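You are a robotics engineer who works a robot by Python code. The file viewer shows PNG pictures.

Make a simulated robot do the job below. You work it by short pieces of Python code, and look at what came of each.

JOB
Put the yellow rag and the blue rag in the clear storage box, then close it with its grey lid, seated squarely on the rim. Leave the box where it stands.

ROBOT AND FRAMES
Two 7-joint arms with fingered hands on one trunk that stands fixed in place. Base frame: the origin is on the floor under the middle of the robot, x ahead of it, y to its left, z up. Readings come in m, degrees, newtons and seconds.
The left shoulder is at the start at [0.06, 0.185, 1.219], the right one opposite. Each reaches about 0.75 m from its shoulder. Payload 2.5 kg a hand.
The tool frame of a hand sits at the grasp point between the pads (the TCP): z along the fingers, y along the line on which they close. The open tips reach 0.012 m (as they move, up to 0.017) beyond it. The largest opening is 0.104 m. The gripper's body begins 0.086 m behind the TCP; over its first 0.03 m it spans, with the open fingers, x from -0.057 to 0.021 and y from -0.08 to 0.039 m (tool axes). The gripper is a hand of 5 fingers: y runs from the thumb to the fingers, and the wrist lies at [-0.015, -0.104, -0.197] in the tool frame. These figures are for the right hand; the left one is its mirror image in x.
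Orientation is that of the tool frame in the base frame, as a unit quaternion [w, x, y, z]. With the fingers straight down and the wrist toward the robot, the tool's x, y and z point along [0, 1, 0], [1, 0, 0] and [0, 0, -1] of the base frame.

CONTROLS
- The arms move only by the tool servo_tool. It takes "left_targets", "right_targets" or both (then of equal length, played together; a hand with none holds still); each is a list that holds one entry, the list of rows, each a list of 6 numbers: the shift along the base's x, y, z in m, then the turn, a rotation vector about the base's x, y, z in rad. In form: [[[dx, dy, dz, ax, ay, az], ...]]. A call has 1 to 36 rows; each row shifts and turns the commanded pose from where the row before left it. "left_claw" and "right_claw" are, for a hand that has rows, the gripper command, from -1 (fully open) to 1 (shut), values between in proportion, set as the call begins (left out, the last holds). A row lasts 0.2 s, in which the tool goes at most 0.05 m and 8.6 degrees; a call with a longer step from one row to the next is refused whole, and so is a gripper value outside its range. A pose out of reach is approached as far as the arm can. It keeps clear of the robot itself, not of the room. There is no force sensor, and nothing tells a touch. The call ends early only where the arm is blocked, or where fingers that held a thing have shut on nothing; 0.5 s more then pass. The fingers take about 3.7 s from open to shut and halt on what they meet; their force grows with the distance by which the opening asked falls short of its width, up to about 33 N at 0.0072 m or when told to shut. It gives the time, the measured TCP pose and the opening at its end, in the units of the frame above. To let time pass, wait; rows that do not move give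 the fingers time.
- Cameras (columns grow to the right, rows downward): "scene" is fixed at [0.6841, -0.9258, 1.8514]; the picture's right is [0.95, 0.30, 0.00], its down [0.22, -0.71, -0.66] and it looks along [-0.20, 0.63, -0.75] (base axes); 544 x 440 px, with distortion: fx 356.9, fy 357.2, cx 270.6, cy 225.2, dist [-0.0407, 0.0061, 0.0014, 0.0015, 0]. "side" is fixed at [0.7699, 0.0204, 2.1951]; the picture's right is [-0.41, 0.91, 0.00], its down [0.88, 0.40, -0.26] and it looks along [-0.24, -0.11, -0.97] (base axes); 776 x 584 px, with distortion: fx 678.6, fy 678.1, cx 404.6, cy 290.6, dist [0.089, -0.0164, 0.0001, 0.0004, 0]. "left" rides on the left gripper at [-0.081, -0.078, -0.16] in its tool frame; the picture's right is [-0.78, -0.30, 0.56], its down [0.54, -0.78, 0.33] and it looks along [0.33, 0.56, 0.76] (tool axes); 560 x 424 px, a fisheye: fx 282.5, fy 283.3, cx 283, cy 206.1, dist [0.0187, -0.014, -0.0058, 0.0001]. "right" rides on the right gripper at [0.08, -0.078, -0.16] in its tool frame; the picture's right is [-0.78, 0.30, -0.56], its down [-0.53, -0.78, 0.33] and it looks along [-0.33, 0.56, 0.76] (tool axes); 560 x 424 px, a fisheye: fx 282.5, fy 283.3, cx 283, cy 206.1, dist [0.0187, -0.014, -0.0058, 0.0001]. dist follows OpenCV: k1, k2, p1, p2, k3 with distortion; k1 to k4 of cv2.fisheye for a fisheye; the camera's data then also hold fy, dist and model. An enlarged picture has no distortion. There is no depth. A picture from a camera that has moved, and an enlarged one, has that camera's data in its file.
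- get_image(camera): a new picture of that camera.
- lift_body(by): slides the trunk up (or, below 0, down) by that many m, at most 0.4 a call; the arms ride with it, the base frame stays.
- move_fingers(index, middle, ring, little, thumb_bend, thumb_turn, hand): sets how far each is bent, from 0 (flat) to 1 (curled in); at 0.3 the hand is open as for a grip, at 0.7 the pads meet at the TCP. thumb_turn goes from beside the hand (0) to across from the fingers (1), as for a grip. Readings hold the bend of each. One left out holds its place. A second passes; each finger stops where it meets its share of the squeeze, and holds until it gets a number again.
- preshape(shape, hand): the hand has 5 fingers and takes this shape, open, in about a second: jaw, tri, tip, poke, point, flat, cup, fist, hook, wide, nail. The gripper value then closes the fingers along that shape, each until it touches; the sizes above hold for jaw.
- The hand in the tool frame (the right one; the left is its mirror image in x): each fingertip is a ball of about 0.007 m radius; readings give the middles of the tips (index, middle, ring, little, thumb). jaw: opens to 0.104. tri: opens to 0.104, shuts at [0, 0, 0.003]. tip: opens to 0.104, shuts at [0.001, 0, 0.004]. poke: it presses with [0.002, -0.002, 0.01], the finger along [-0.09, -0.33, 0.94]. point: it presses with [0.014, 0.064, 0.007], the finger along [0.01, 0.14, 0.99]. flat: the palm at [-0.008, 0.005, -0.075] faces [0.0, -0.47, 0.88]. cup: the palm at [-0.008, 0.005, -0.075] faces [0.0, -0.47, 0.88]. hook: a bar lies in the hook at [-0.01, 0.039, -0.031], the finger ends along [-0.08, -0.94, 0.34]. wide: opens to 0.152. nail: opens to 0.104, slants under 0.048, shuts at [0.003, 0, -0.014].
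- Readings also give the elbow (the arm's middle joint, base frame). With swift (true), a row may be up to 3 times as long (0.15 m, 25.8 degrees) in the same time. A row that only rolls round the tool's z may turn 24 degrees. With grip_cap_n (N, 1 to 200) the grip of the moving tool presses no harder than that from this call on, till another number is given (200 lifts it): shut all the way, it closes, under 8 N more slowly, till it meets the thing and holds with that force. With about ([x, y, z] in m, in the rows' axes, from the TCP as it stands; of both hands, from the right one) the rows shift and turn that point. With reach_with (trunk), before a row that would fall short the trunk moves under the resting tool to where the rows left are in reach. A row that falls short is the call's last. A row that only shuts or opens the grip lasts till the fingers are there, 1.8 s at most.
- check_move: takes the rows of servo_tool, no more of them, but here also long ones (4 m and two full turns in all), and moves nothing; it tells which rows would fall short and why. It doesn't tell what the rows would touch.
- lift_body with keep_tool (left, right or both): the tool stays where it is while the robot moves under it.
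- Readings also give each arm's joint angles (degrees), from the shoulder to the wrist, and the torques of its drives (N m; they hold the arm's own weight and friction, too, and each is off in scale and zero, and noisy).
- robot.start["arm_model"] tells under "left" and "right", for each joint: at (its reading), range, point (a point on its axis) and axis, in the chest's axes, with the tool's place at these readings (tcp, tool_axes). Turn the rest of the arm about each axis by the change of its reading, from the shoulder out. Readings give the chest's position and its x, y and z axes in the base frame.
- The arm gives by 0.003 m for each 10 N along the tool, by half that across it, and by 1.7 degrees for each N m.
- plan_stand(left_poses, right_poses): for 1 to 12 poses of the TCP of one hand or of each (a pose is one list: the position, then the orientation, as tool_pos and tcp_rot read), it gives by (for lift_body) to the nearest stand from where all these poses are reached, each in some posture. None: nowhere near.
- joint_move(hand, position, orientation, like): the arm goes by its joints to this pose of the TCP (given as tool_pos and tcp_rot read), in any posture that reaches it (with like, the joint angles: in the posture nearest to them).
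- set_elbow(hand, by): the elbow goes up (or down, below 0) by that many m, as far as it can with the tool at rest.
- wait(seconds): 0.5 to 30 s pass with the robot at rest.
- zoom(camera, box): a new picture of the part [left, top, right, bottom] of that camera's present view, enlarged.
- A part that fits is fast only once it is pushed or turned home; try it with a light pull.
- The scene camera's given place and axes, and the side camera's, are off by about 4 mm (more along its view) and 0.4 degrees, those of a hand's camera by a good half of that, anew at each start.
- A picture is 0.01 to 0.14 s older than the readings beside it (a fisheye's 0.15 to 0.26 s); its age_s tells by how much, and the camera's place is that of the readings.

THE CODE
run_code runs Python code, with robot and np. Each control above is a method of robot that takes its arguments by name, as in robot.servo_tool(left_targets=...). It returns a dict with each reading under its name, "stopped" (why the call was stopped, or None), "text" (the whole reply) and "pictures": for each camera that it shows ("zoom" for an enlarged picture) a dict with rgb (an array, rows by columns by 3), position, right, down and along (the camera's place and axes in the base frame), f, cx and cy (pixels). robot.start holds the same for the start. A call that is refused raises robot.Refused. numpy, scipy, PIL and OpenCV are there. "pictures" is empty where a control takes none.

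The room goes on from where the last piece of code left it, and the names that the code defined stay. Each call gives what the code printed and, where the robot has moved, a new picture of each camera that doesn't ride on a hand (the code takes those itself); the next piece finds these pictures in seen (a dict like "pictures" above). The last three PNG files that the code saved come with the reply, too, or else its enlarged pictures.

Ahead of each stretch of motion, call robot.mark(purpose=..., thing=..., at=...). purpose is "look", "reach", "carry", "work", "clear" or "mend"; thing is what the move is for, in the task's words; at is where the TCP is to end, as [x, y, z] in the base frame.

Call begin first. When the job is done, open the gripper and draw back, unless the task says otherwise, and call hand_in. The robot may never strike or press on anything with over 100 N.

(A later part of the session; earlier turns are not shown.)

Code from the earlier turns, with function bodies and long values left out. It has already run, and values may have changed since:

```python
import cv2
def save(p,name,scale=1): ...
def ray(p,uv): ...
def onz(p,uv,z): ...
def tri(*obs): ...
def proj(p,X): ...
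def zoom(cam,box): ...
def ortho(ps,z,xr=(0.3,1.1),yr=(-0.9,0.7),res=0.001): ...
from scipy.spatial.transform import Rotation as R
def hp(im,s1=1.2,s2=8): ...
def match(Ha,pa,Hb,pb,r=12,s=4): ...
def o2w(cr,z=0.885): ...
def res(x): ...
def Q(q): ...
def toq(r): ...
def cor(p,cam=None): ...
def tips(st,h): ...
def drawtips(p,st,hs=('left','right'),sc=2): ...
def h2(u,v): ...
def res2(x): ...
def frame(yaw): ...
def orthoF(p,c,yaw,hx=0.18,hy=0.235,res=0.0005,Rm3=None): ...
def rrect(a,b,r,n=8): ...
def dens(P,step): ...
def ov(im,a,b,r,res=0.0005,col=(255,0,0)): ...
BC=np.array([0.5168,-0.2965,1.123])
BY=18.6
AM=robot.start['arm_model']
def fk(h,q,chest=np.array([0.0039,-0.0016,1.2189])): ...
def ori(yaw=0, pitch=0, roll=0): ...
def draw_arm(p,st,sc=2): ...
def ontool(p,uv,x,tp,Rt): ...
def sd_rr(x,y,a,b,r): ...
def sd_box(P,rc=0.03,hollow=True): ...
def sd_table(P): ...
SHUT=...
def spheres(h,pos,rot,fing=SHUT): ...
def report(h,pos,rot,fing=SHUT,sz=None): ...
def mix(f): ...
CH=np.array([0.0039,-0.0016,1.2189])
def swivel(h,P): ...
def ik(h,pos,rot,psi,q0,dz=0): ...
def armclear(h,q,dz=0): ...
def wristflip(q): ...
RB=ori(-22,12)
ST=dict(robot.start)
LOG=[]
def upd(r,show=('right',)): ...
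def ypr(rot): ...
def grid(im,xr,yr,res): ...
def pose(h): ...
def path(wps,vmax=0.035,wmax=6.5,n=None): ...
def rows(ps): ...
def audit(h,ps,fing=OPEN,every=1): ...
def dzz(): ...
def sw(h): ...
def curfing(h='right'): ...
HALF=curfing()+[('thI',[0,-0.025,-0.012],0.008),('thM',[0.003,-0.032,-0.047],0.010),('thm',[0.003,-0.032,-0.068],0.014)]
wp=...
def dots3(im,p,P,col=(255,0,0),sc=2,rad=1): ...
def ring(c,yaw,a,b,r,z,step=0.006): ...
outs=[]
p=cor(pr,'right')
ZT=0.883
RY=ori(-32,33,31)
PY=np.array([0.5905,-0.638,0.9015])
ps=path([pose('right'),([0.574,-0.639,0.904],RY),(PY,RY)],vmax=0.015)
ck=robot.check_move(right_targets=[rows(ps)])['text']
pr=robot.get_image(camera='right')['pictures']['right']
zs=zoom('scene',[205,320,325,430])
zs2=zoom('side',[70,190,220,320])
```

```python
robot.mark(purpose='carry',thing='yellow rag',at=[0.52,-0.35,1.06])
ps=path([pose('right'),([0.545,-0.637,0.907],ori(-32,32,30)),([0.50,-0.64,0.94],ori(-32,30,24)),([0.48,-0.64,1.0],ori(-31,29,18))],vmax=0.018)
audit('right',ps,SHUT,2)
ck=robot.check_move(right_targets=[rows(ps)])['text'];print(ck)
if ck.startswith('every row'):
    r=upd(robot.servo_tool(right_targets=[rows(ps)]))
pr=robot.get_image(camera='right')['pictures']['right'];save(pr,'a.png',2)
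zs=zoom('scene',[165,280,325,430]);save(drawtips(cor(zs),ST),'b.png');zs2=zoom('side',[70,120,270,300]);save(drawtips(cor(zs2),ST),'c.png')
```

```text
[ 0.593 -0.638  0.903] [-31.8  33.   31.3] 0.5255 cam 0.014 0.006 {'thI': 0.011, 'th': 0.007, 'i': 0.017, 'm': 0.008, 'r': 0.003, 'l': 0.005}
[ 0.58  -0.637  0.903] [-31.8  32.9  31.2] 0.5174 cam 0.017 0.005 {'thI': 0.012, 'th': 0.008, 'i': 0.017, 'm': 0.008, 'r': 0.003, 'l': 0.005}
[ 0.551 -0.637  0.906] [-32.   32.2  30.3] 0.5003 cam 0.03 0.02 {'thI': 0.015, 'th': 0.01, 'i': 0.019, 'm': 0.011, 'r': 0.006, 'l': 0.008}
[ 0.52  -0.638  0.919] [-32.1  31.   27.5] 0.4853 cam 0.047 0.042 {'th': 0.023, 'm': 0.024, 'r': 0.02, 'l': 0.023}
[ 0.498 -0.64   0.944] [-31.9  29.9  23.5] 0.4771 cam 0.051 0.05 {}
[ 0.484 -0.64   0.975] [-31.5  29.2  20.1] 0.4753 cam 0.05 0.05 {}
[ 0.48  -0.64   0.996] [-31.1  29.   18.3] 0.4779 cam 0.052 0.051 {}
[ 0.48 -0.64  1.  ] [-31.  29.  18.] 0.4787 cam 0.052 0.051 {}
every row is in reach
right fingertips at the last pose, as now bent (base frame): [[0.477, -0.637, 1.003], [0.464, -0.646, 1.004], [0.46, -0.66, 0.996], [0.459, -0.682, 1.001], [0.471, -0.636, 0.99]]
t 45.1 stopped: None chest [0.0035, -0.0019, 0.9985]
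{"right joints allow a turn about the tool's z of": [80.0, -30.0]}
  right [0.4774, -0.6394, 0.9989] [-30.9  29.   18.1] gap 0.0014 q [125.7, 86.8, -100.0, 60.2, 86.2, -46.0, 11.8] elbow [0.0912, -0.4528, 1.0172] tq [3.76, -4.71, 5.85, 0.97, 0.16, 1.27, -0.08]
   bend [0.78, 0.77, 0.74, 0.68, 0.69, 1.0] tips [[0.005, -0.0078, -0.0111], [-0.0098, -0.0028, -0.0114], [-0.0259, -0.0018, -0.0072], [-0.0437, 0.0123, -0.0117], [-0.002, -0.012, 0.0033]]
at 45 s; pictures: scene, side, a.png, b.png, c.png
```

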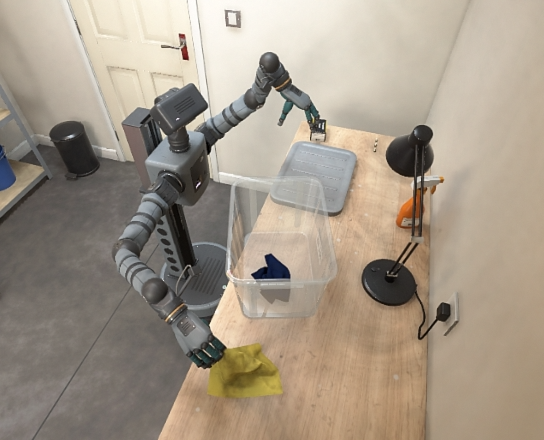

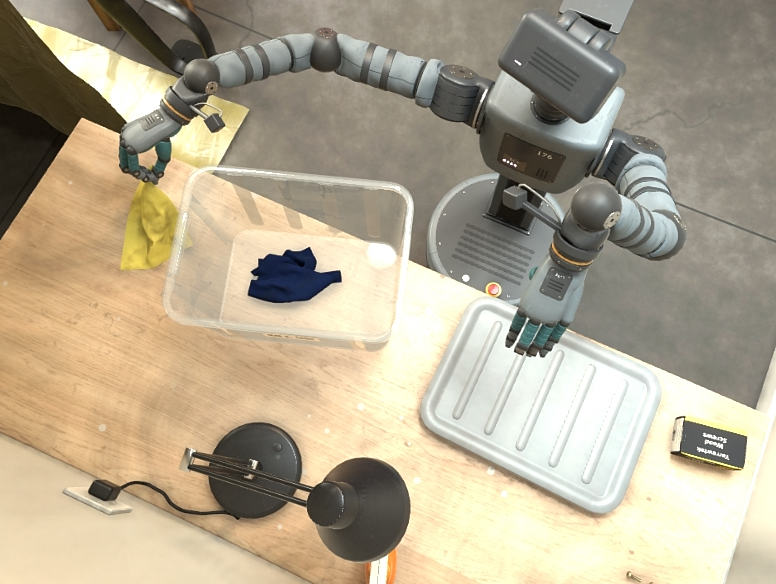

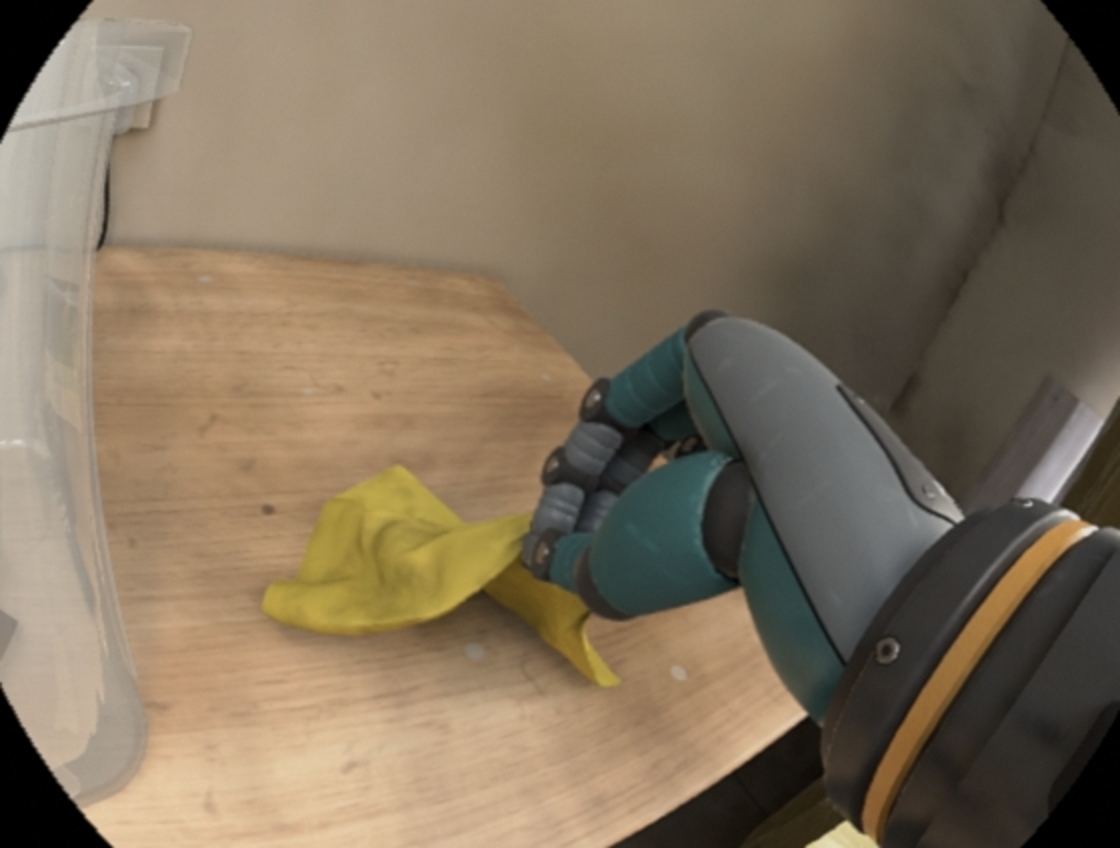

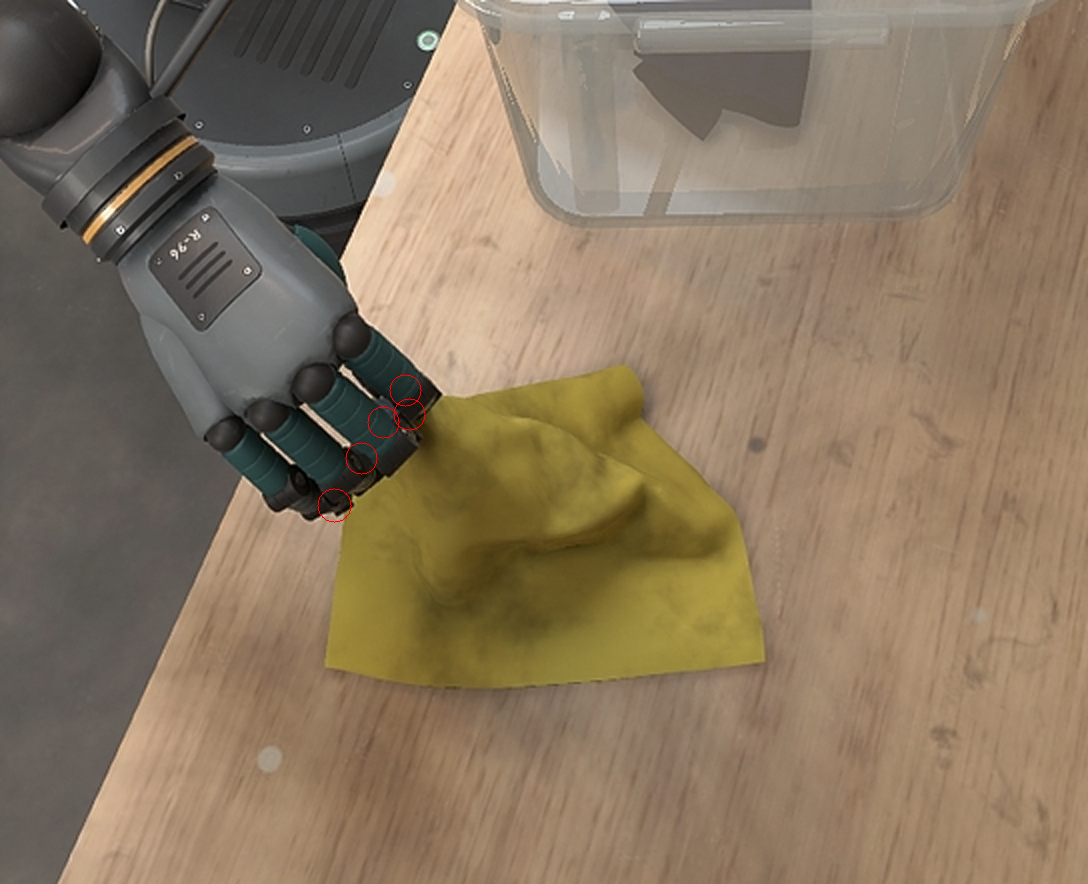

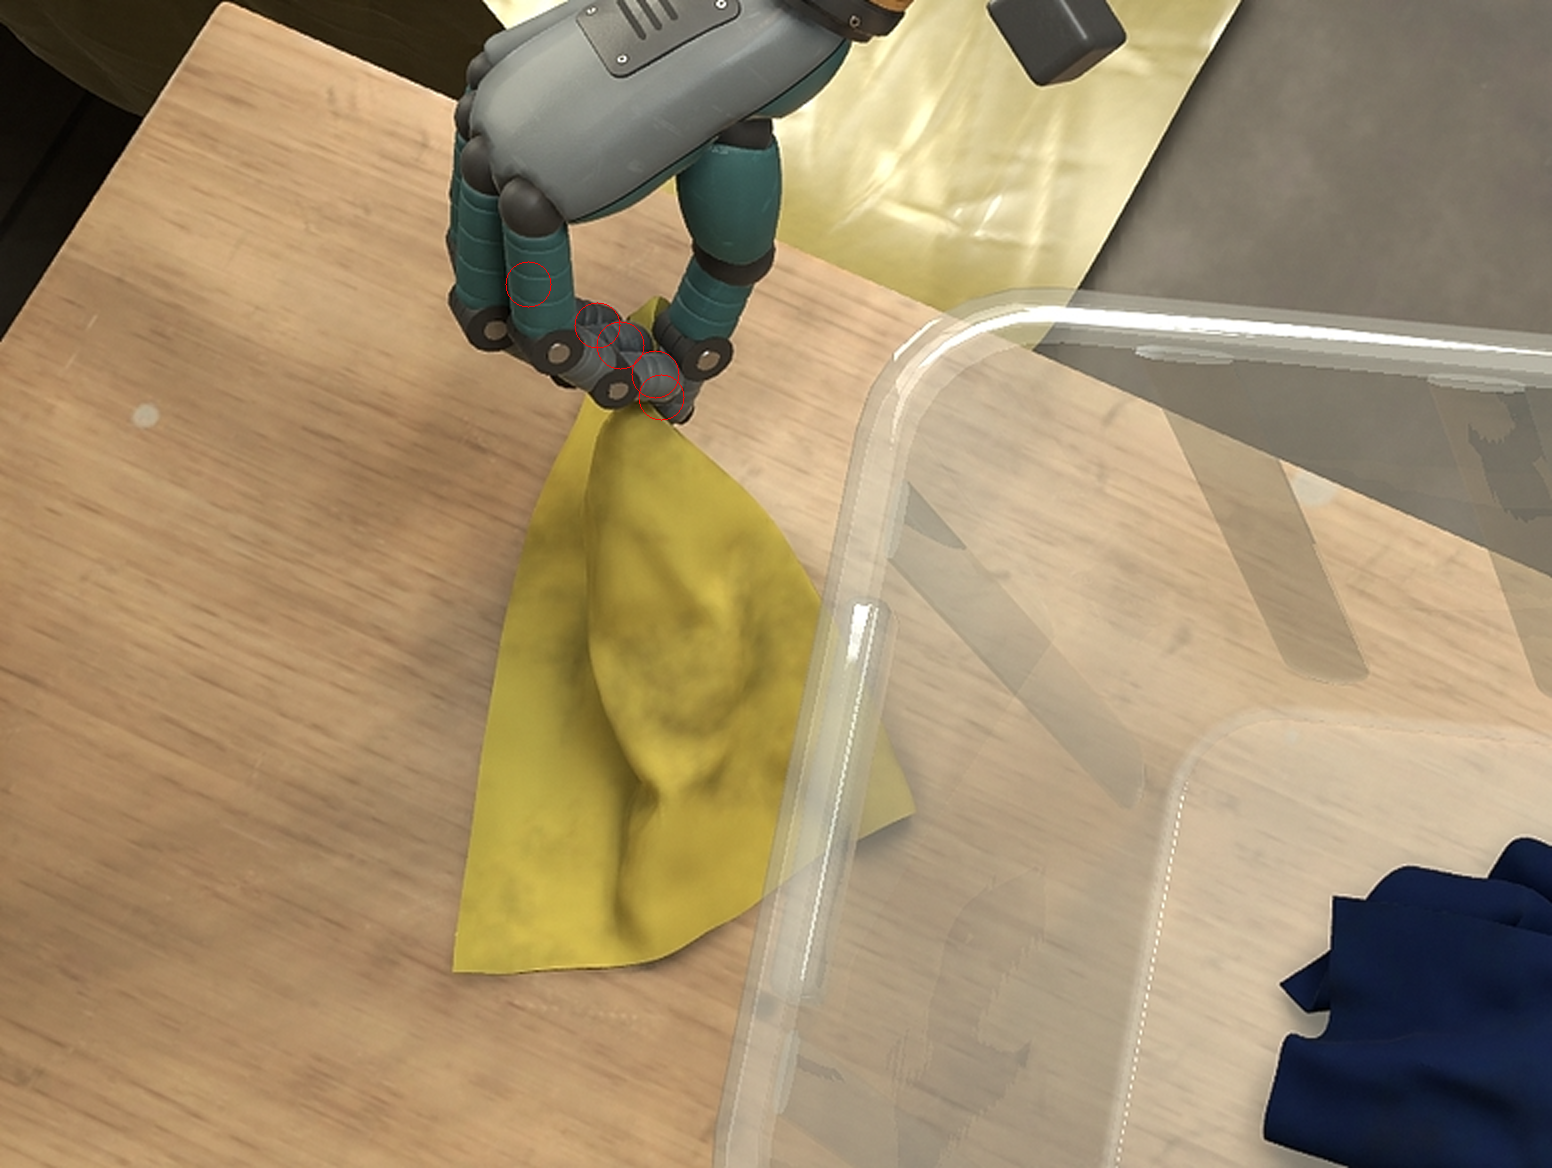

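```python
r=upd(robot.lift_body(by=0.24),('right','left'));print(sw('right'))
wp=[pose('right'),([0.49,-0.615,1.335],ori(-29,33,14)),([0.505,-0.49,1.36],ori(-20,28,7)),([0.515,-0.365,1.32],ori(-10,18,0)),([0.522,-0.335,1.18],ori(-6,9,0)),([0.522,-0.33,1.04],ori(-5,3,0))]
ps=path(wp,vmax=0.028);print(len(ps))
audit('right',ps,SHUT,2)
print(robot.check_move(right_targets=[rows(ps)])['text'])
for psi in(0,30,60,90):
    q,e=ik('right',ps[-1][0],ps[-1][1],psi,[70,49,-42,76,59,-90,17],dzz());print('  ',psi,q.round(),round(e,1),armclear('right',q,dzz()))
pr=robot.get_image(camera='right')['pictures']['right'];save(pr,'a.png',2)
```

```text
t 48.5 stopped: None chest [0.0049, -0.002, 1.2382]
  right [0.4795, -0.6408, 1.2381] [-30.9  29.   18.1] gap 0.0014 q [126.4, 86.7, -100.8, 59.9, 86.4, -46.0, 11.6] elbow [0.0928, -0.4545, 1.2553] tq [4.58, -4.8, 6.32, 0.8, 0.07, 1.06, -0.03]
   bend [0.78, 0.77, 0.74, 0.68, 0.69, 1.0] tips [[0.005, -0.0078, -0.0111], [-0.0098, -0.0028, -0.0114], [-0.0259, -0.0018, -0.0072], [-0.0437, 0.0123, -0.0117], [-0.002, -0.012, 0.0033]]
  left [0.4636, 0.0949, 1.4135] [-0.  -0.2  0.2] gap 0.1034 q [128.3, 15.2, -60.0, 56.3, 73.1, -115.6, 37.6] elbow [0.2621, 0.238, 1.4079] tq [13.89, -0.47, 3.41, -0.79, -0.61, 0.49, -0.04]
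   bend [0.3, 0.3, 0.3, 0.3, 0.3, 0.97] tips [[-0.0064, 0.0583, 0.0028], [0.0111, 0.0594, 0.0036], [0.0277, 0.0596, 0.0003], [0.0434, 0.0576, -0.0193], [-0.0003, -0.0589, 0.0011]]
68.09651398884095
28
[ 0.48  -0.641  1.238] [-30.9  29.   18.1] 0.4791 thI 0.155 0.15 {}
[ 0.481 -0.64   1.258] [-30.6  30.   17.5] 0.4815 thI 0.169 0.165 {}
[ 0.485 -0.631  1.305] [-29.8  31.8  15.8] 0.4856 th 0.202 0.198 {}
[ 0.493 -0.598  1.344] [-28.   33.   12.8] 0.4778 th 0.222 0.221 {}
[ 0.5   -0.546  1.355] [-24.2  31.    9.9] 0.4619 th 0.221 0.221 {}
[ 0.505 -0.492  1.36 ] [-20.1  28.1   7.1] 0.4481 th 0.224 0.224 {}
[ 0.509 -0.438  1.353] [-16.2  24.8   4.1] 0.4327 th 0.224 0.224 {}
[ 0.513 -0.387  1.336] [-12.1  20.7   1.2] 0.4183 th 0.219 0.219 {}
[ 0.517 -0.354  1.296] [-8.6 15.6 -0.4] 0.4069 th 0.19 0.19 {}
[ 0.52  -0.342  1.243] [-7.  12.2 -0.3] 0.3922 thI 0.152 0.152 {}
[ 0.522 -0.336  1.189] [-6.1  9.5 -0. ] 0.3809 thI 0.117 0.117 {}
[ 0.522 -0.333  1.135] [-5.5  6.8  0. ] 0.3746 thM 0.095 0.095 {}
[ 0.522 -0.331  1.081] [-5.   4.5  0. ] 0.374 F2 0.068 0.068 {}
[ 0.522 -0.33   1.047] [-5.   3.2  0. ] 0.3764 F2 0.043 0.043 {}
[ 0.522 -0.33   1.04 ] [-5.  3.  0.] 0.3772 F2 0.039 0.039 {}
every row is in reach
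right fingertips at the last pose, as now bent (base frame): [[0.512, -0.323, 1.051], [0.515, -0.338, 1.053], [0.515, -0.355, 1.048], [0.528, -0.373, 1.054], [0.508, -0.33, 1.037]]
   0 [  39.   15.   18.   97.   12. -101.  -12.] 0.0 (0.005, 0.171)
   30 [ 36.  37.  -1.  97.  34. -92.   9.] 0.0 (0.03, 0.213)
   60 [ 44.  58. -28.  97.  51. -76.  26.] 0.0 (0.054, 0.272)
   90 [ 88.  70. -89.  97.  65. -56.  40.] 0.0 (0.07, 0.31)
at 49 s; pictures: scene, side, a.png
```

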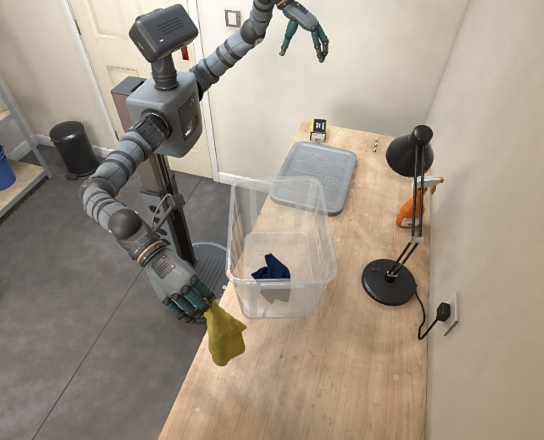

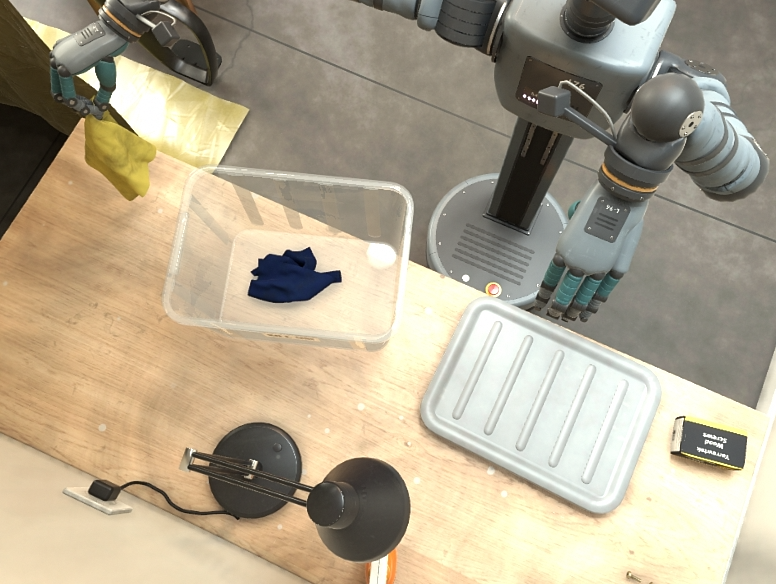

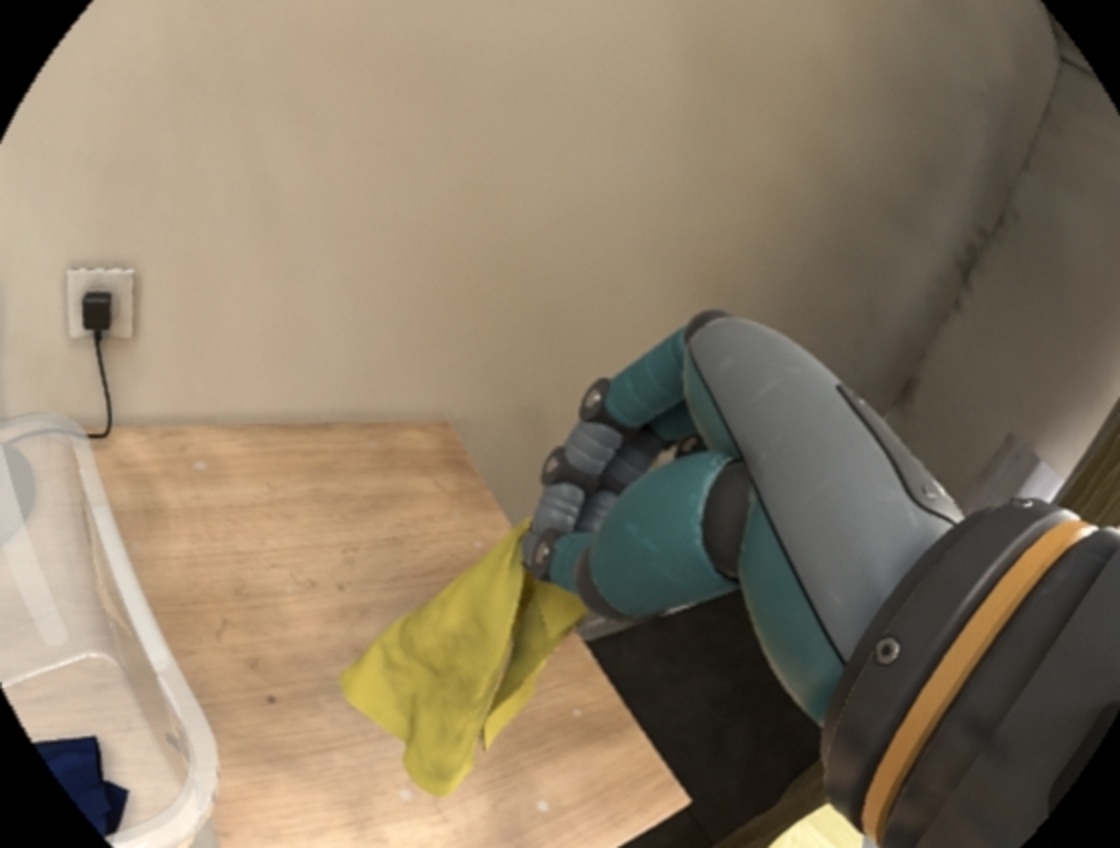

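```python
print(tri((cor(seen['side'],'side'),(130,199)),(cor(seen['scene'],'scene'),(220,365))),tri((cor(seen['side'],'side'),(145,196)),(cor(pr,'right'),(172,342))))
robot.mark(purpose='carry',thing='yellow rag',at=[0.522,-0.33,1.04])
r=upd(robot.servo_tool(right_targets=[rows(ps)]));print(sw('right'),armclear('right',ST['right_joint angles'],dzz()))
pr=robot.get_image(camera='right')['pictures']['right'];save(pr,'a.png',2)
```

```text
(array([ 0.4976, -0.6636,  0.9773]), [0.019735035755386376, 0.019735035755386154]) (array([ 0.52  , -0.592 ,  1.0639]), [0.0006541598996349649, 0.0006541598996350986])
t 55.0 stopped: None chest [0.0057, -0.0011, 1.2384]
{"right joints allow a turn about the tool's z of": [130.0, -90.0]}
  right [0.521, -0.3283, 1.04] [-5.   3.1 -0.2] gap 0.0014 q [105.7, 70.2, -110.4, 99.4, 67.4, -51.6, 43.7] elbow [0.1643, -0.4331, 1.2592] tq [6.45, -1.24, 6.95, -0.49, -0.38, 0.64, -0.03]
   bend [0.78, 0.78, 0.74, 0.68, 0.69, 1.0] tips [[0.005, -0.0078, -0.0111], [-0.0109, -0.0049, -0.0123], [-0.0259, -0.0018, -0.0072], [-0.0437, 0.0123, -0.0117], [-0.002, -0.0114, 0.0042]]
97.6291410097749 (0.075, 0.315)
at 55 s; pictures: scene, side, a.png
```

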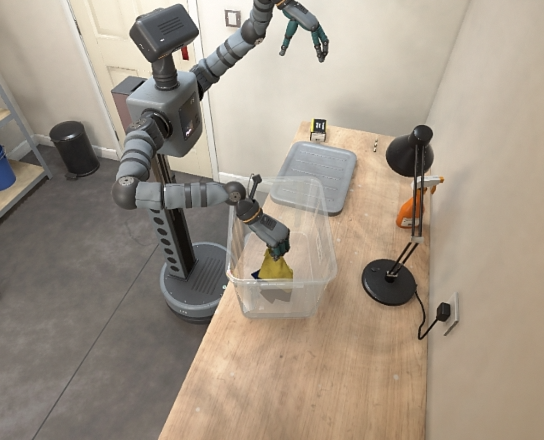

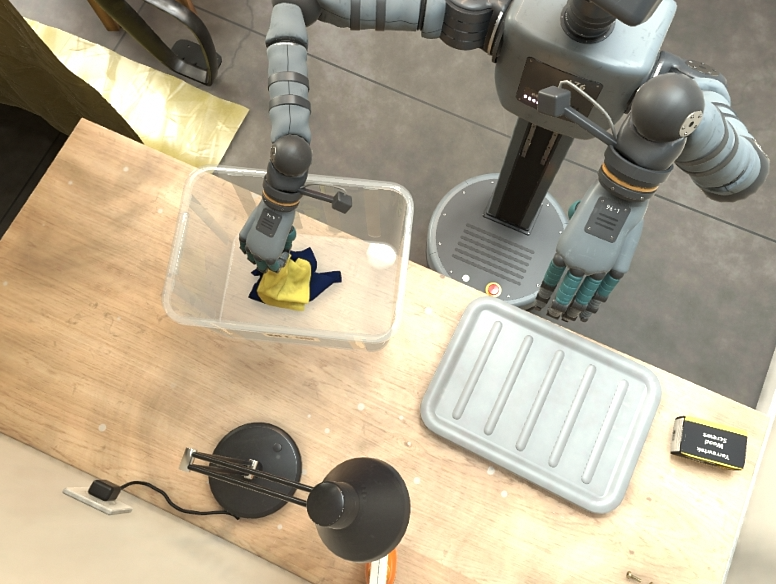

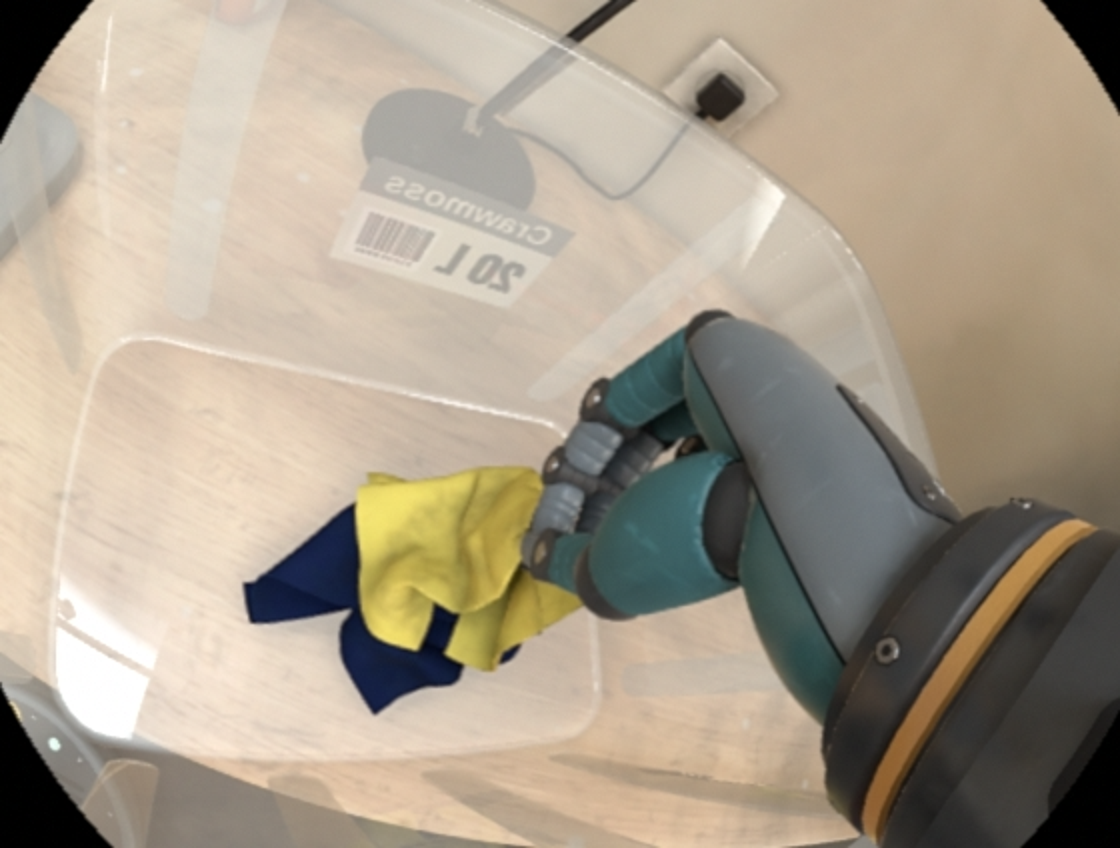

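```python
robot.mark(purpose='clear',thing='yellow rag',at=ST['right_tool_pos'])
r=upd(robot.move_fingers(hand='right',index=0.42,middle=0.51,ring=0.585,little=0.45,thumb_bend=0.22,thumb_turn=0.97))
g=robot.get_image(camera='right');print(g.keys());pr=g['pictures']['right'];save(pr,'a.png',2)
PR_inbox=pr
```

```text
t 56.2 stopped: None chest [0.0057, -0.0011, 1.2384]
  right [0.5209, -0.3279, 1.0402] [-4.9  3.1 -0.2] gap 0.0936 q [105.7, 70.2, -110.4, 99.5, 67.3, -51.6, 43.8] elbow [0.1643, -0.4331, 1.2592] tq [6.34, -0.86, 6.83, -0.64, -0.39, 0.64, -0.03]
   bend [0.43, 0.51, 0.59, 0.45, 0.29, 0.94] tips [[0.0058, 0.0423, 0.004], [-0.0116, 0.0322, 0.0034], [-0.028, 0.0225, 0.0006], [-0.0425, 0.0415, -0.0126], [0.0047, -0.0664, -0.001]]
dict_keys(['stopped', 'text', 'taken', 'pictures'])
at 56 s; pictures: scene, side, a.png
```

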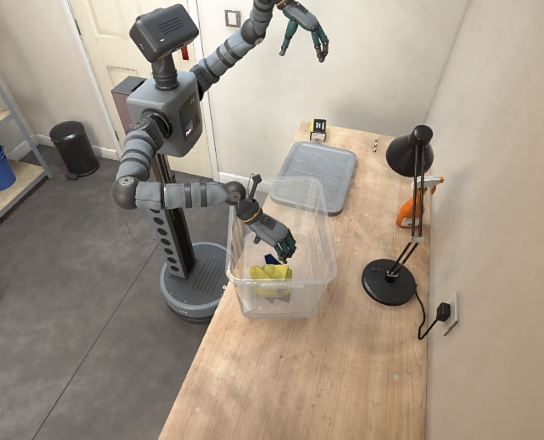

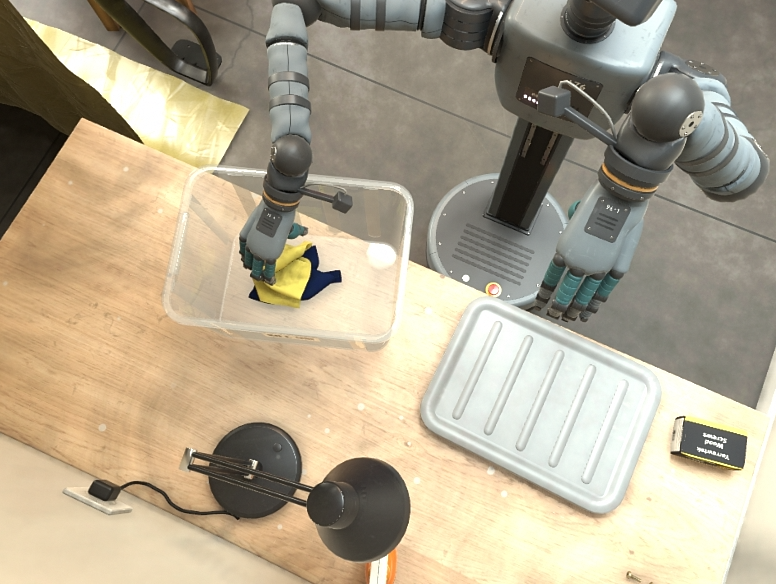

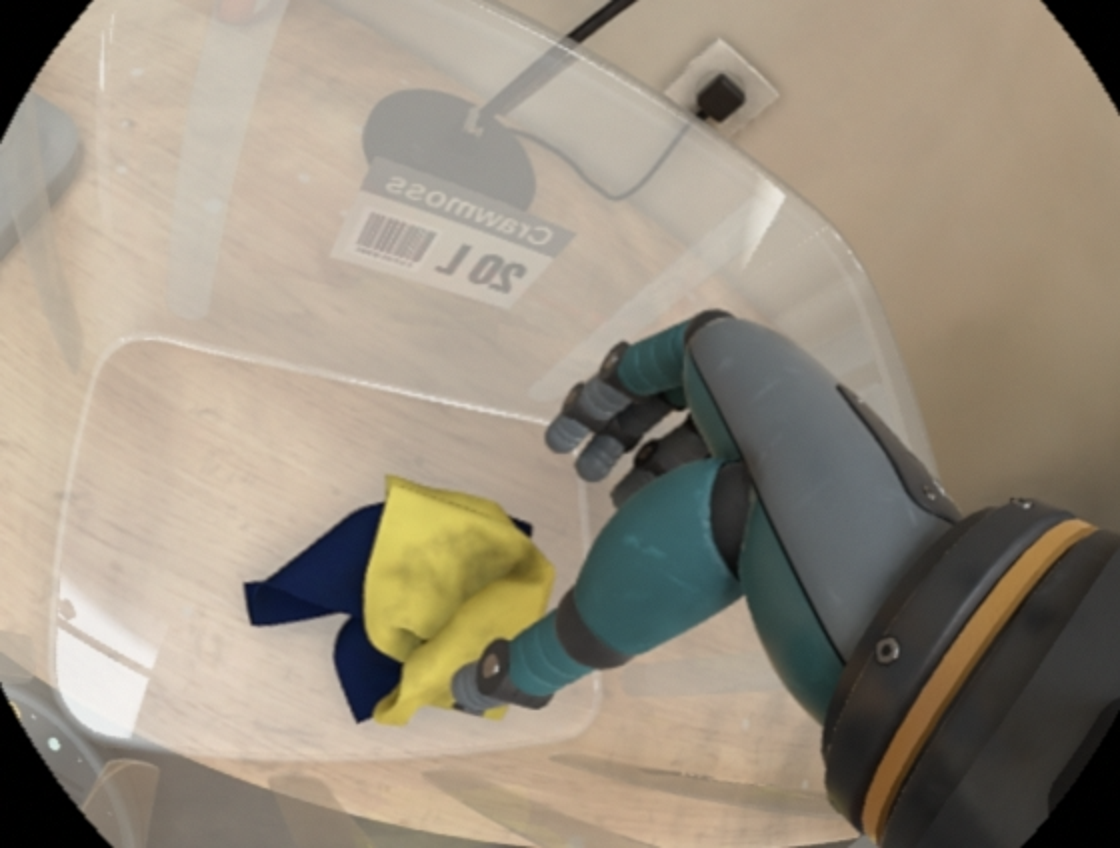

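```python
LC=np.array([0.5322,0.1978,0.883]);LY=-1.45;LA,LB=0.1437,0.1987
def Rz(a): return R.from_euler('z',a,degrees=True)
def align(line,roll):
    a=np.array(line,float);a/=np.linalg.norm(a);u=np.array([0,0,-1.]);u-=a*(u@a);u/=np.linalg.norm(u)
    M=np.array([a,np.cross(u,a),u]);return R.from_euler('x',roll,degrees=True)*R.from_matrix(M)
def design(rollR=8,rollL=-9,h=0.0115):
    tr=np.array(ST['right_fingertips']);tl=np.array(ST['left_fingertips'])
    Rr=align(tr[0]-tr[2],rollR);pr_=np.array([0,-LB-0.007,h-0.0005])-Rr.apply(tr[:3].mean(0))
    Rl=align(tl[0]-tl[4]+[0.0007,0,0],rollL);pl_=np.array([0,LB+0.0073,h+0.0005])-Rl.apply((tl[0]+tl[4])/2)
    return {'right':(pr_,Rr),'left':(pl_,Rl)}
G=design()
for h in G:
    print(h,G[h][0],ypr(G[h][1]));print(G[h][0]+G[h][1].apply(ST[h+'_fingertips']));n,P,_=spheres(h,*G[h]);print('W',P[0],'cam',P[3])
def hand(h,c,yaw,off=0,G_=None):
    g=(G_ or G)[h];Rl=Rz(yaw) if np.isscalar(yaw) else yaw
    return np.array(c)+Rl.apply(g[0]+[0,off*(1 if h=='left' else -1),0]),Rl*g[1]
for name,c,yaw in (('pick',LC,LY),('up',[0.51,0.19,1.17],0),('mid',[0.5,-0.05,1.18],9),('hover',[BC[0],BC[1],1.14],BY),('set',[BC[0],BC[1],1.103],BY)):
    for h in('right','left'):
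        p,rot=hand(h,c,yaw);rp=report(h,p,rot,curfing(h),1.238);print(name,h,p.round(3),ypr(rot),rp['reach'],rp['box'][:2])
        for psi in (40,70,100,125):
            q,e=ik(h,p,rot,psi,[90,10,-psi,60,70,-60,40],dzz());print('      ',psi,q.round(),round(e,1),armclear(h,q,dzz()))
```

```text
right [-0.0068 -0.1727  0.0177] [-60.3  -4.5   8.3]
[[ 0.0198 -0.2057  0.0114]
 [-0.0003 -0.2056  0.0102]
 [-0.0195 -0.2057  0.0114]
 [-0.0236 -0.231   0.0209]
 [-0.0363 -0.1134  0.0245]]
W [-0.0894 -0.1176  0.2182] cam [ 0.0076 -0.08    0.2064]
left [0.0001 0.2096 0.0134] [ 2.7  0.4 -9. ]
[[ 0.0587  0.2057  0.0121]
 [ 0.059   0.2228  0.0085]
 [ 0.0584  0.2397  0.0092]
 [ 0.0554  0.2582  0.0261]
 [-0.0587  0.2063  0.0119]]
W [-0.1077  0.2503  0.2052] cam [-0.0854  0.1485  0.196 ]
pick right [0.521 0.025 0.901] [-61.8  -4.5   8.3] 0.4842 ('l', np.float64(0.077))
       40 [  53.  -12.  -58.   55.    5. -101.  112.] 0.0 (0.032, 0.173)
       70 [ 66.  -7. -83.  55.  34. -97. 126.] 0.0 (-0.001, 0.18)
       100 [  79.   -8. -108.   55.   60.  -86.  135.] 0.0 (0.024, 0.18)
       125 [  89.  -14. -128.   55.   82.  -75.  139.] 0.0 (0.064, 0.18)
pick left [0.538 0.407 0.896] [ 1.2  0.4 -9. ] 0.4801 ('cam', np.float64(0.42))
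       40 [ 34.  42.  -6.  57.  57. -61. -17.] 0.0 (0.409, 0.164)
       70 [ 42.  55. -39.  57.  79. -48. -10.] 0.0 (0.409, 0.167)
       100 [ 65.  61. -85.  57. 106. -33. -11.] 0.0 (0.409, 0.167)
       125 [  87.   58. -127.   57.  141.  -23.  -26.] 0.0 (0.409, 0.167)
up right [0.503 0.017 1.188] [-60.3  -4.5   8.3] 0.4677 ('l', np.float64(0.082))
       40 [ 107.   -2.  -82.   65.   70. -115.  121.] 16.3 (0.147, 0.389)
       70 [ 108.   -2.  -83.   64.   71. -115.  121.] 7.5 (0.15, 0.392)
       100 [ 111.   -3.  -88.   64.   76. -113.  122.] 0.0 (0.16, 0.399)
       125 [ 124.   -4. -108.   64.   97.  -99.  122.] 0.0 (0.197, 0.424)
up left [0.51  0.4   1.183] [ 2.7  0.4 -9. ] 0.4484 ('i', np.float64(0.471))
       40 [ 72.  57. -23.  72.  65. -96.   5.] 0.0 (0.409, 0.319)
       70 [100.  69. -74.  72.  89. -78.   9.] 0.0 (0.409, 0.387)
       100 [ 142.   64. -137.   72.  115.  -60.    5.] 0.0 (0.409, 0.43)
       125 [ 147.   61. -147.   71.  122.  -57.    2.] 5.5 (0.409, 0.43)
mid right [ 0.52  -0.222  1.198] [-51.3  -4.5   8.3] 0.403 ('th', np.float64(0.088))
       40 [  94.   39.  -61.   89.   56. -115.   87.] 8.8 (0.126, 0.347)
       70 [  95.   39.  -64.   89.   57. -115.   88.] 0.0 (0.129, 0.351)
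       100 [ 122.   42. -103.   89.   80.  -95.   96.] 0.0 (0.206, 0.421)
       125 [ 141.   34. -133.   89.   98.  -77.   96.] 0.0 (0.236, 0.43)
mid left [0.467 0.157 1.193] [11.7  0.4 -9. ] 0.3289 ('i', np.float64(0.246))
       40 [  75.   38.  -36.  112.   56. -115.   61.] 3.1 (0.369, 0.284)
       70 [  92.   48.  -59.  112.   69. -101.   69.] 0.0 (0.368, 0.345)
       100 [ 129.   52. -106.  112.   85.  -76.   75.] 0.0 (0.368, 0.428)
       125 [ 154.   41. -139.  112.   99.  -55.   74.] 0.0 (0.368, 0.43)
hover right [ 0.565 -0.462  1.158] [-41.7  -4.5   8.3] 0.495 ('m', np.float64(0.023))
       40 [ 83.  46. -34.  49.  39. -90.  29.] 0.0 (0.122, 0.324)
       70 [ 98.  53. -73.  49.  65. -80.  37.] 0.0 (0.155, 0.366)
       100 [ 118.   53. -116.   49.   92.  -68.   39.] 0.0 (0.18, 0.409)
       125 [ 129.   46. -147.   49.  115.  -58.   37.] 0.3 (0.193, 0.426)
hover left [ 0.45  -0.098  1.153] [21.3  0.4 -9. ] 0.4053 ('i', np.float64(0.024))
       40 [  89.   -5.  -66.   89.   47. -115.   99.] 9.8 (0.188, 0.315)
       70 [  90.   -5.  -68.   88.   48. -115.  100.] 1.1 (0.187, 0.321)
       100 [108.  -1. -86.  88.  70. -99. 110.] 0.0 (0.191, 0.389)
       125 [ 125.   -3. -104.   88.   87.  -82.  114.] 0.0 (0.191, 0.425)
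set right [ 0.565 -0.462  1.121] [-41.7  -4.5   8.3] 0.4873 ('m', np.float64(0.005))
       40 [ 75.  47. -29.  53.  37. -88.  30.] 0.0 (0.1, 0.3)
       70 [ 90.  56. -68.  53.  63. -77.  39.] 0.0 (0.13, 0.347)
       100 [ 113.   55. -114.   53.   89.  -64.   43.] 0.0 (0.152, 0.386)
       125 [ 126.   48. -147.   53.  112.  -53.   40.] 0.1 (0.162, 0.4)
set left [ 0.45  -0.098  1.116] [21.3  0.4 -9. ] 0.3971 ('i', np.float64(0.005))
       40 [  81.   -5.  -67.   91.   39. -115.   98.] 8.3 (0.154, 0.28)
       70 [  84.   -4.  -69.   91.   42. -114.  100.] 0.0 (0.154, 0.29)
       100 [104.  -1. -90.  91.  66. -97. 114.] 0.0 (0.156, 0.375)
       125 [ 121.   -3. -108.   91.   83.  -79.  118.] 0.0 (0.156, 0.39)
at 56 s; pictures: none, as the robot has not moved
```

```python
def sim(h,q,ps,dz,w=np.ones(7),k=0.0,qn=None,lim=True):
    q=np.array(q,float);lo,hi=np.array(AM[h]['range']).T;ch=CH+[0,0,dz];out=[q.copy()]
    P,A,t,Rm=fk(h,q,ch);off=t-ps[0][0]
    for a,b in zip(ps[:-1],ps[1:]):
        for f in (0.34,0.67,1,1):
            p=a[0]+(b[0]-a[0])*f+off;rot=R.from_rotvec((b[1]*a[1].inv()).as_rotvec()*f)*a[1]
            P,A,t,Rm=fk(h,q,ch);J=np.vstack([np.cross(A,t-P).T,A.T]);e=np.r_[p-t,(rot*R.from_matrix(Rm).inv()).as_rotvec()]
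            Wi=1/np.array(w,float)
            for it in range(3):
                Jp=Wi[:,None]*J.T@np.linalg.inv((J*Wi)@J.T+1e-6*np.eye(6));dq=np.degrees(Jp@e)
                if k: dq+=k*(np.eye(7)-Jp@J)@(qn-q)
                bad=((q+dq<lo)&(dq<-1e-3))|((q+dq>hi)&(dq>1e-3))
                if not(lim and bad.any()):break
                Wi[bad]=1e-6
            q+=dq
        out.append(q.copy())
    return np.array(out)
def lp(i): return np.array(LOG[i]['right_tool_pos']),Q(LOG[i]['right_tcp_rot'])
print([(i,l['clock']) for i,l in enumerate(LOG)])
cases=[(1,2,[([0.478,-0.626,0.955],RB)],0.02),(3,4,[([0.462,-0.628,0.96],ori(-24,15)),([0.455,-0.63,1.08],ori(-28,25)),([0.465,-0.605,1.22],ori(-30,38))],0.03),
(4,5,[([0.49,-0.47,1.275],ori(-20,35)),([0.508,-0.36,1.23],ori(-10,24))],0.03),(6,7,[],0.03),
(8,9,[([0.512,-0.35,1.15],ori(-8,15)),([0.495,-0.48,1.19],ori(-20,26,5)),([0.475,-0.63,1.14],ori(-30,30,14)),([0.495,-0.655,1.0],ori(-32,32,25))],0.035),
(13,14,[([0.49,-0.615,1.335],ori(-29,33,14)),([0.505,-0.49,1.36],ori(-20,28,7)),([0.515,-0.365,1.32],ori(-10,18,0)),([0.522,-0.335,1.18],ori(-6,9,0))],0.028)]
for a,b,mid,v in cases:
    ps=path([lp(a)]+mid+[lp(b)],vmax=v);qs=sim('right',LOG[a]['right_joint angles'],ps,LOG[a]['chest position'][2]-CH[2])
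    print(a,b,qs[-1].round(),LOG[b]['right_joint angles'],round(swivel('right',fk('right',qs[-1])[0])),round(swivel('right',fk('right',LOG[b]['right_joint angles'])[0])))
```

```text
[(0, 4.0), (1, 7.1), (2, 9.2), (3, 16.6), (4, 20.5), (5, 24.4), (6, 27.1), (7, 29.6), (8, 32.0), (9, 37.6), (10, 39.2), (11, 40.5), (12, 45.1), (13, 48.5), (14, 55.0), (15, 56.2)]
1 2 [ 67.  68. -19.  48.  58. -70. -14.] [66.4, 67.6, -17.6, 48.5, 57.1, -69.9, -13.7] 40 40
3 4 [142.  38. -34.  13.  20. -67. -16.] [139.5, 39.6, -30.9, 18.6, 18.4, -69.1, -15.5] -6 -7
4 5 [ 108.   34.  -23.   66.   36. -112.    6.] [108.0, 35.5, -24.1, 66.2, 37.3, -110.7, 6.3] 17 19
6 7 [ 146.   54. -123.   78.  100.  -73.   24.] [143.3, 54.6, -118.9, 78.3, 97.8, -74.6, 24.7] 97 94
8 9 [ 105.   76. -114.   44.  139.  -17.  -10.] [100.8, 75.8, -106.7, 44.3, 134.5, -17.2, -7.5] 100 97
13 14 [ 108.   70. -113.  100.   68.  -51.   44.] [105.7, 70.2, -110.4, 99.4, 67.4, -51.6, 43.7] 99 98
at 56 s; pictures: none, as the robot has not moved
```

```python
def approach(zup=0.05,off=0.015):
    pR,rR=hand('right',LC+[0,0,zup],LY,off);pL,rL=hand('left',LC+[0,0,zup],LY,off)
    wr=[pose('right'),([0.515,-0.315,1.15],ori(-10,3,0)),([0.51,-0.19,1.195],ori(-28,2,3)),([0.51,-0.03,1.165],ori(-45,0,6)),([0.512,0.02,1.06],ori(-56,-3,8)),(pR,rR)]
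    a=path(wr,vmax=0.032)
    wl=[pose('left'),([0.49,0.28,1.30],ori(0,0,-3)),([0.53,0.41,1.1],ori(1,0,-7)),(pL,rL)]
    return {'right':a,'left':path(wl,n=len(a)-1)}
def lidpath(wps,vmax=0.02,wmax=3,n=None): return path([(np.array(c,float),Rz(y) if np.isscalar(y) else y) for c,y in wps],vmax,wmax,n)
AP=approach()
def show(h,qs,dz,ev=4):
    for q in list(qs[::ev])+[qs[-1]]:
        P=fk(h,q,CH+[0,0,dz])[0];print('   ',q.round(),round(swivel(h,P)),armclear(h,q,dz),P[3].round(2),P[5].round(2))
for h in('right','left'):
    print(h,len(AP[h]))
    ps=AP[h]+path([AP[h][-1],hand(h,LC,LY)],0.02)[1:]
    print(min(report(h,p,r_,curfing(h))['box'][1] for p,r_ in ps))
    qs=sim(h,ST[h+'_joint angles'],ps,dzz());show(h,qs,dzz())
    lpth=lidpath([(LC+[0,0,0.05],LY),([0.52,0.19,1.10],1),([0.51,0.08,1.17],6),([0.51,-0.15,1.175],14),([BC[0],BC[1],1.145],BY)])
    print('  carry');qs=sim(h,qs[-1],[hand(h,c,y) for c,y in lpth],dzz()+0.05);show(h,qs,dzz()+0.05)
```

```text
right 25
0.03
    [ 106.   70. -110.  100.   67.  -52.   44.] 98 (0.075, 0.315) [ 0.17 -0.43  1.26] [ 0.4  -0.33  1.24]
    [ 115.   69. -106.   99.   75.  -64.   41.] 92 (0.147, 0.383) [ 0.17 -0.43  1.28] [ 0.4  -0.32  1.31]
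    [ 123.   53. -102.  101.   76.  -84.   69.] 95 (0.203, 0.422) [ 0.21 -0.39  1.33] [ 0.39 -0.22  1.39]
    [ 122.   29. -101.   94.   79.  -95.   98.] 107 (0.201, 0.421) [ 0.27 -0.3   1.37] [ 0.4  -0.08  1.39]
    [ 115.    5. -102.   79.   82.  -99.  119.] 113 (0.17, 0.408) [ 0.31 -0.19  1.35] [0.41 0.04 1.34]
    [ 101.   -3. -108.   72.   77.  -93.  135.] 112 (0.112, 0.309) [ 0.33 -0.15  1.29] [0.42 0.08 1.23]
    [  92.   -4. -113.   67.   72.  -87.  139.] 111 (0.065, 0.235) [ 0.33 -0.15  1.24] [0.44 0.07 1.16]
    [  87.   -8. -115.   60.   70.  -84.  139.] 111 (0.048, 0.198) [ 0.32 -0.13  1.22] [0.44 0.08 1.12]
    [  85.  -10. -116.   57.   70.  -83.  138.] 111 (0.044, 0.185) [ 0.32 -0.12  1.21] [0.44 0.08 1.11]
  carry
    [  85.  -10. -116.   57.   70.  -83.  138.] 111 (0.086, 0.235) [ 0.32 -0.12  1.26] [0.44 0.08 1.16]
    [  91.   -7. -113.   64.   73.  -87.  138.] 111 (0.114, 0.284) [ 0.33 -0.13  1.29] [0.43 0.08 1.21]
    [ 101.   -3. -108.   70.   78.  -93.  135.] 111 (0.161, 0.362) [ 0.33 -0.15  1.33] [0.43 0.08 1.28]
    [ 109.    3. -103.   75.   81.  -98.  129.] 111 (0.195, 0.433) [ 0.32 -0.18  1.37] [0.43 0.05 1.35]
    [ 114.   17. -102.   85.   81.  -97.  121.] 109 (0.215, 0.451) [ 0.3  -0.25  1.39] [ 0.43 -0.02  1.39]
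    [ 116.   31. -104.   91.   79.  -93.  110.] 105 (0.226, 0.454) [ 0.28 -0.31  1.39] [ 0.43 -0.11  1.4 ]
    [ 116.   43. -105.   91.   76.  -88.   97.] 101 (0.223, 0.455) [ 0.25 -0.36  1.38] [ 0.44 -0.19  1.4 ]
    [ 117.   53. -106.   86.   75.  -83.   82.] 97 (0.22, 0.455) [ 0.22 -0.39  1.36] [ 0.45 -0.27  1.4 ]
    [ 115.   58. -106.   76.   76.  -76.   65.] 94 (0.214, 0.447) [ 0.21 -0.4   1.35] [ 0.45 -0.35  1.39]
    [ 110.   58. -106.   60.   81.  -68.   48.] 94 (0.199, 0.431) [ 0.21 -0.4   1.34] [ 0.46 -0.42  1.37]
    [ 109.   58. -105.   56.   83.  -67.   44.] 94 (0.196, 0.428) [ 0.21 -0.4   1.34] [ 0.47 -0.44  1.37]
left 25
0.328
    [ 128.   15.  -60.   56.   73. -116.   38.] 72 (0.403, 0.43) [0.26 0.24 1.41] [0.35 0.11 1.61]
    [ 123.   28.  -59.   67.   75. -115.   35.] 64 (0.409, 0.427) [0.26 0.3  1.38] [0.36 0.18 1.58]
    [ 111.   47.  -57.   78.   76. -108.   27.] 56 (0.409, 0.408) [0.24 0.37 1.32] [0.38 0.28 1.52]
    [ 97.  61. -56.  79.  78. -94.  17.] 58 (0.409, 0.376) [0.2  0.41 1.27] [0.4  0.37 1.43]
    [ 83.  67. -57.  73.  82. -77.   6.] 67 (0.409, 0.356) [0.18 0.43 1.23] [0.42 0.44 1.33]
    [ 66.  68. -60.  68.  88. -57.  -1.] 78 (0.409, 0.289) [0.17 0.43 1.2 ] [0.42 0.46 1.22]
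    [ 57.  65. -61.  61.  92. -47.  -8.] 84 (0.409, 0.22) [0.18 0.42 1.18] [0.43 0.47 1.14]
    [ 53.  62. -62.  60.  93. -41.  -8.] 86 (0.409, 0.182) [0.18 0.42 1.16] [0.43 0.46 1.1 ]
    [ 52.  61. -62.  59.  93. -40.  -9.] 87 (0.409, 0.17) [0.18 0.41 1.16] [0.43 0.45 1.09]
  carry
    [ 52.  61. -62.  59.  93. -40.  -9.] 87 (0.424, 0.22) [0.18 0.41 1.21] [0.43 0.45 1.14]
    [ 57.  66. -62.  67.  90. -45.  -2.] 85 (0.424, 0.269) [0.17 0.42 1.23] [0.42 0.45 1.19]
    [ 65.  72. -60.  76.  86. -56.   6.] 81 (0.424, 0.343) [0.16 0.44 1.25] [0.41 0.45 1.27]
    [ 73.  75. -58.  87.  82. -67.  18.] 75 (0.424, 0.394) [0.15 0.44 1.27] [0.39 0.42 1.34]
    [ 78.  72. -57. 102.  75. -77.  38.] 73 (0.424, 0.405) [0.16 0.44 1.28] [0.38 0.34 1.37]
    [ 81.  64. -58. 113.  68. -86.  58.] 72 (0.42, 0.388) [0.19 0.42 1.28] [0.36 0.26 1.38]
    [ 84.  50. -62. 118.  62. -96.  75.] 73 (0.36, 0.371) [0.25 0.38 1.28] [0.35 0.17 1.38]
    [  88.   34.  -66.  116.   59. -105.   90.] 75 (0.305, 0.365) [0.3  0.32 1.29] [0.34 0.09 1.38]
    [  89.   16.  -71.  108.   55. -110.  100.] 78 (0.254, 0.366) [0.32 0.24 1.29] [0.33 0.   1.38]
    [  89.    1.  -75.   96.   51. -110.  106.] 79 (0.207, 0.363) [0.33 0.17 1.29] [ 0.33 -0.08  1.36]
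    [  89.   -2.  -76.   93.   50. -110.  107.] 80 (0.2, 0.363) [0.33 0.16 1.29] [ 0.33 -0.09  1.35]
at 56 s; pictures: none, as the robot has not moved
```

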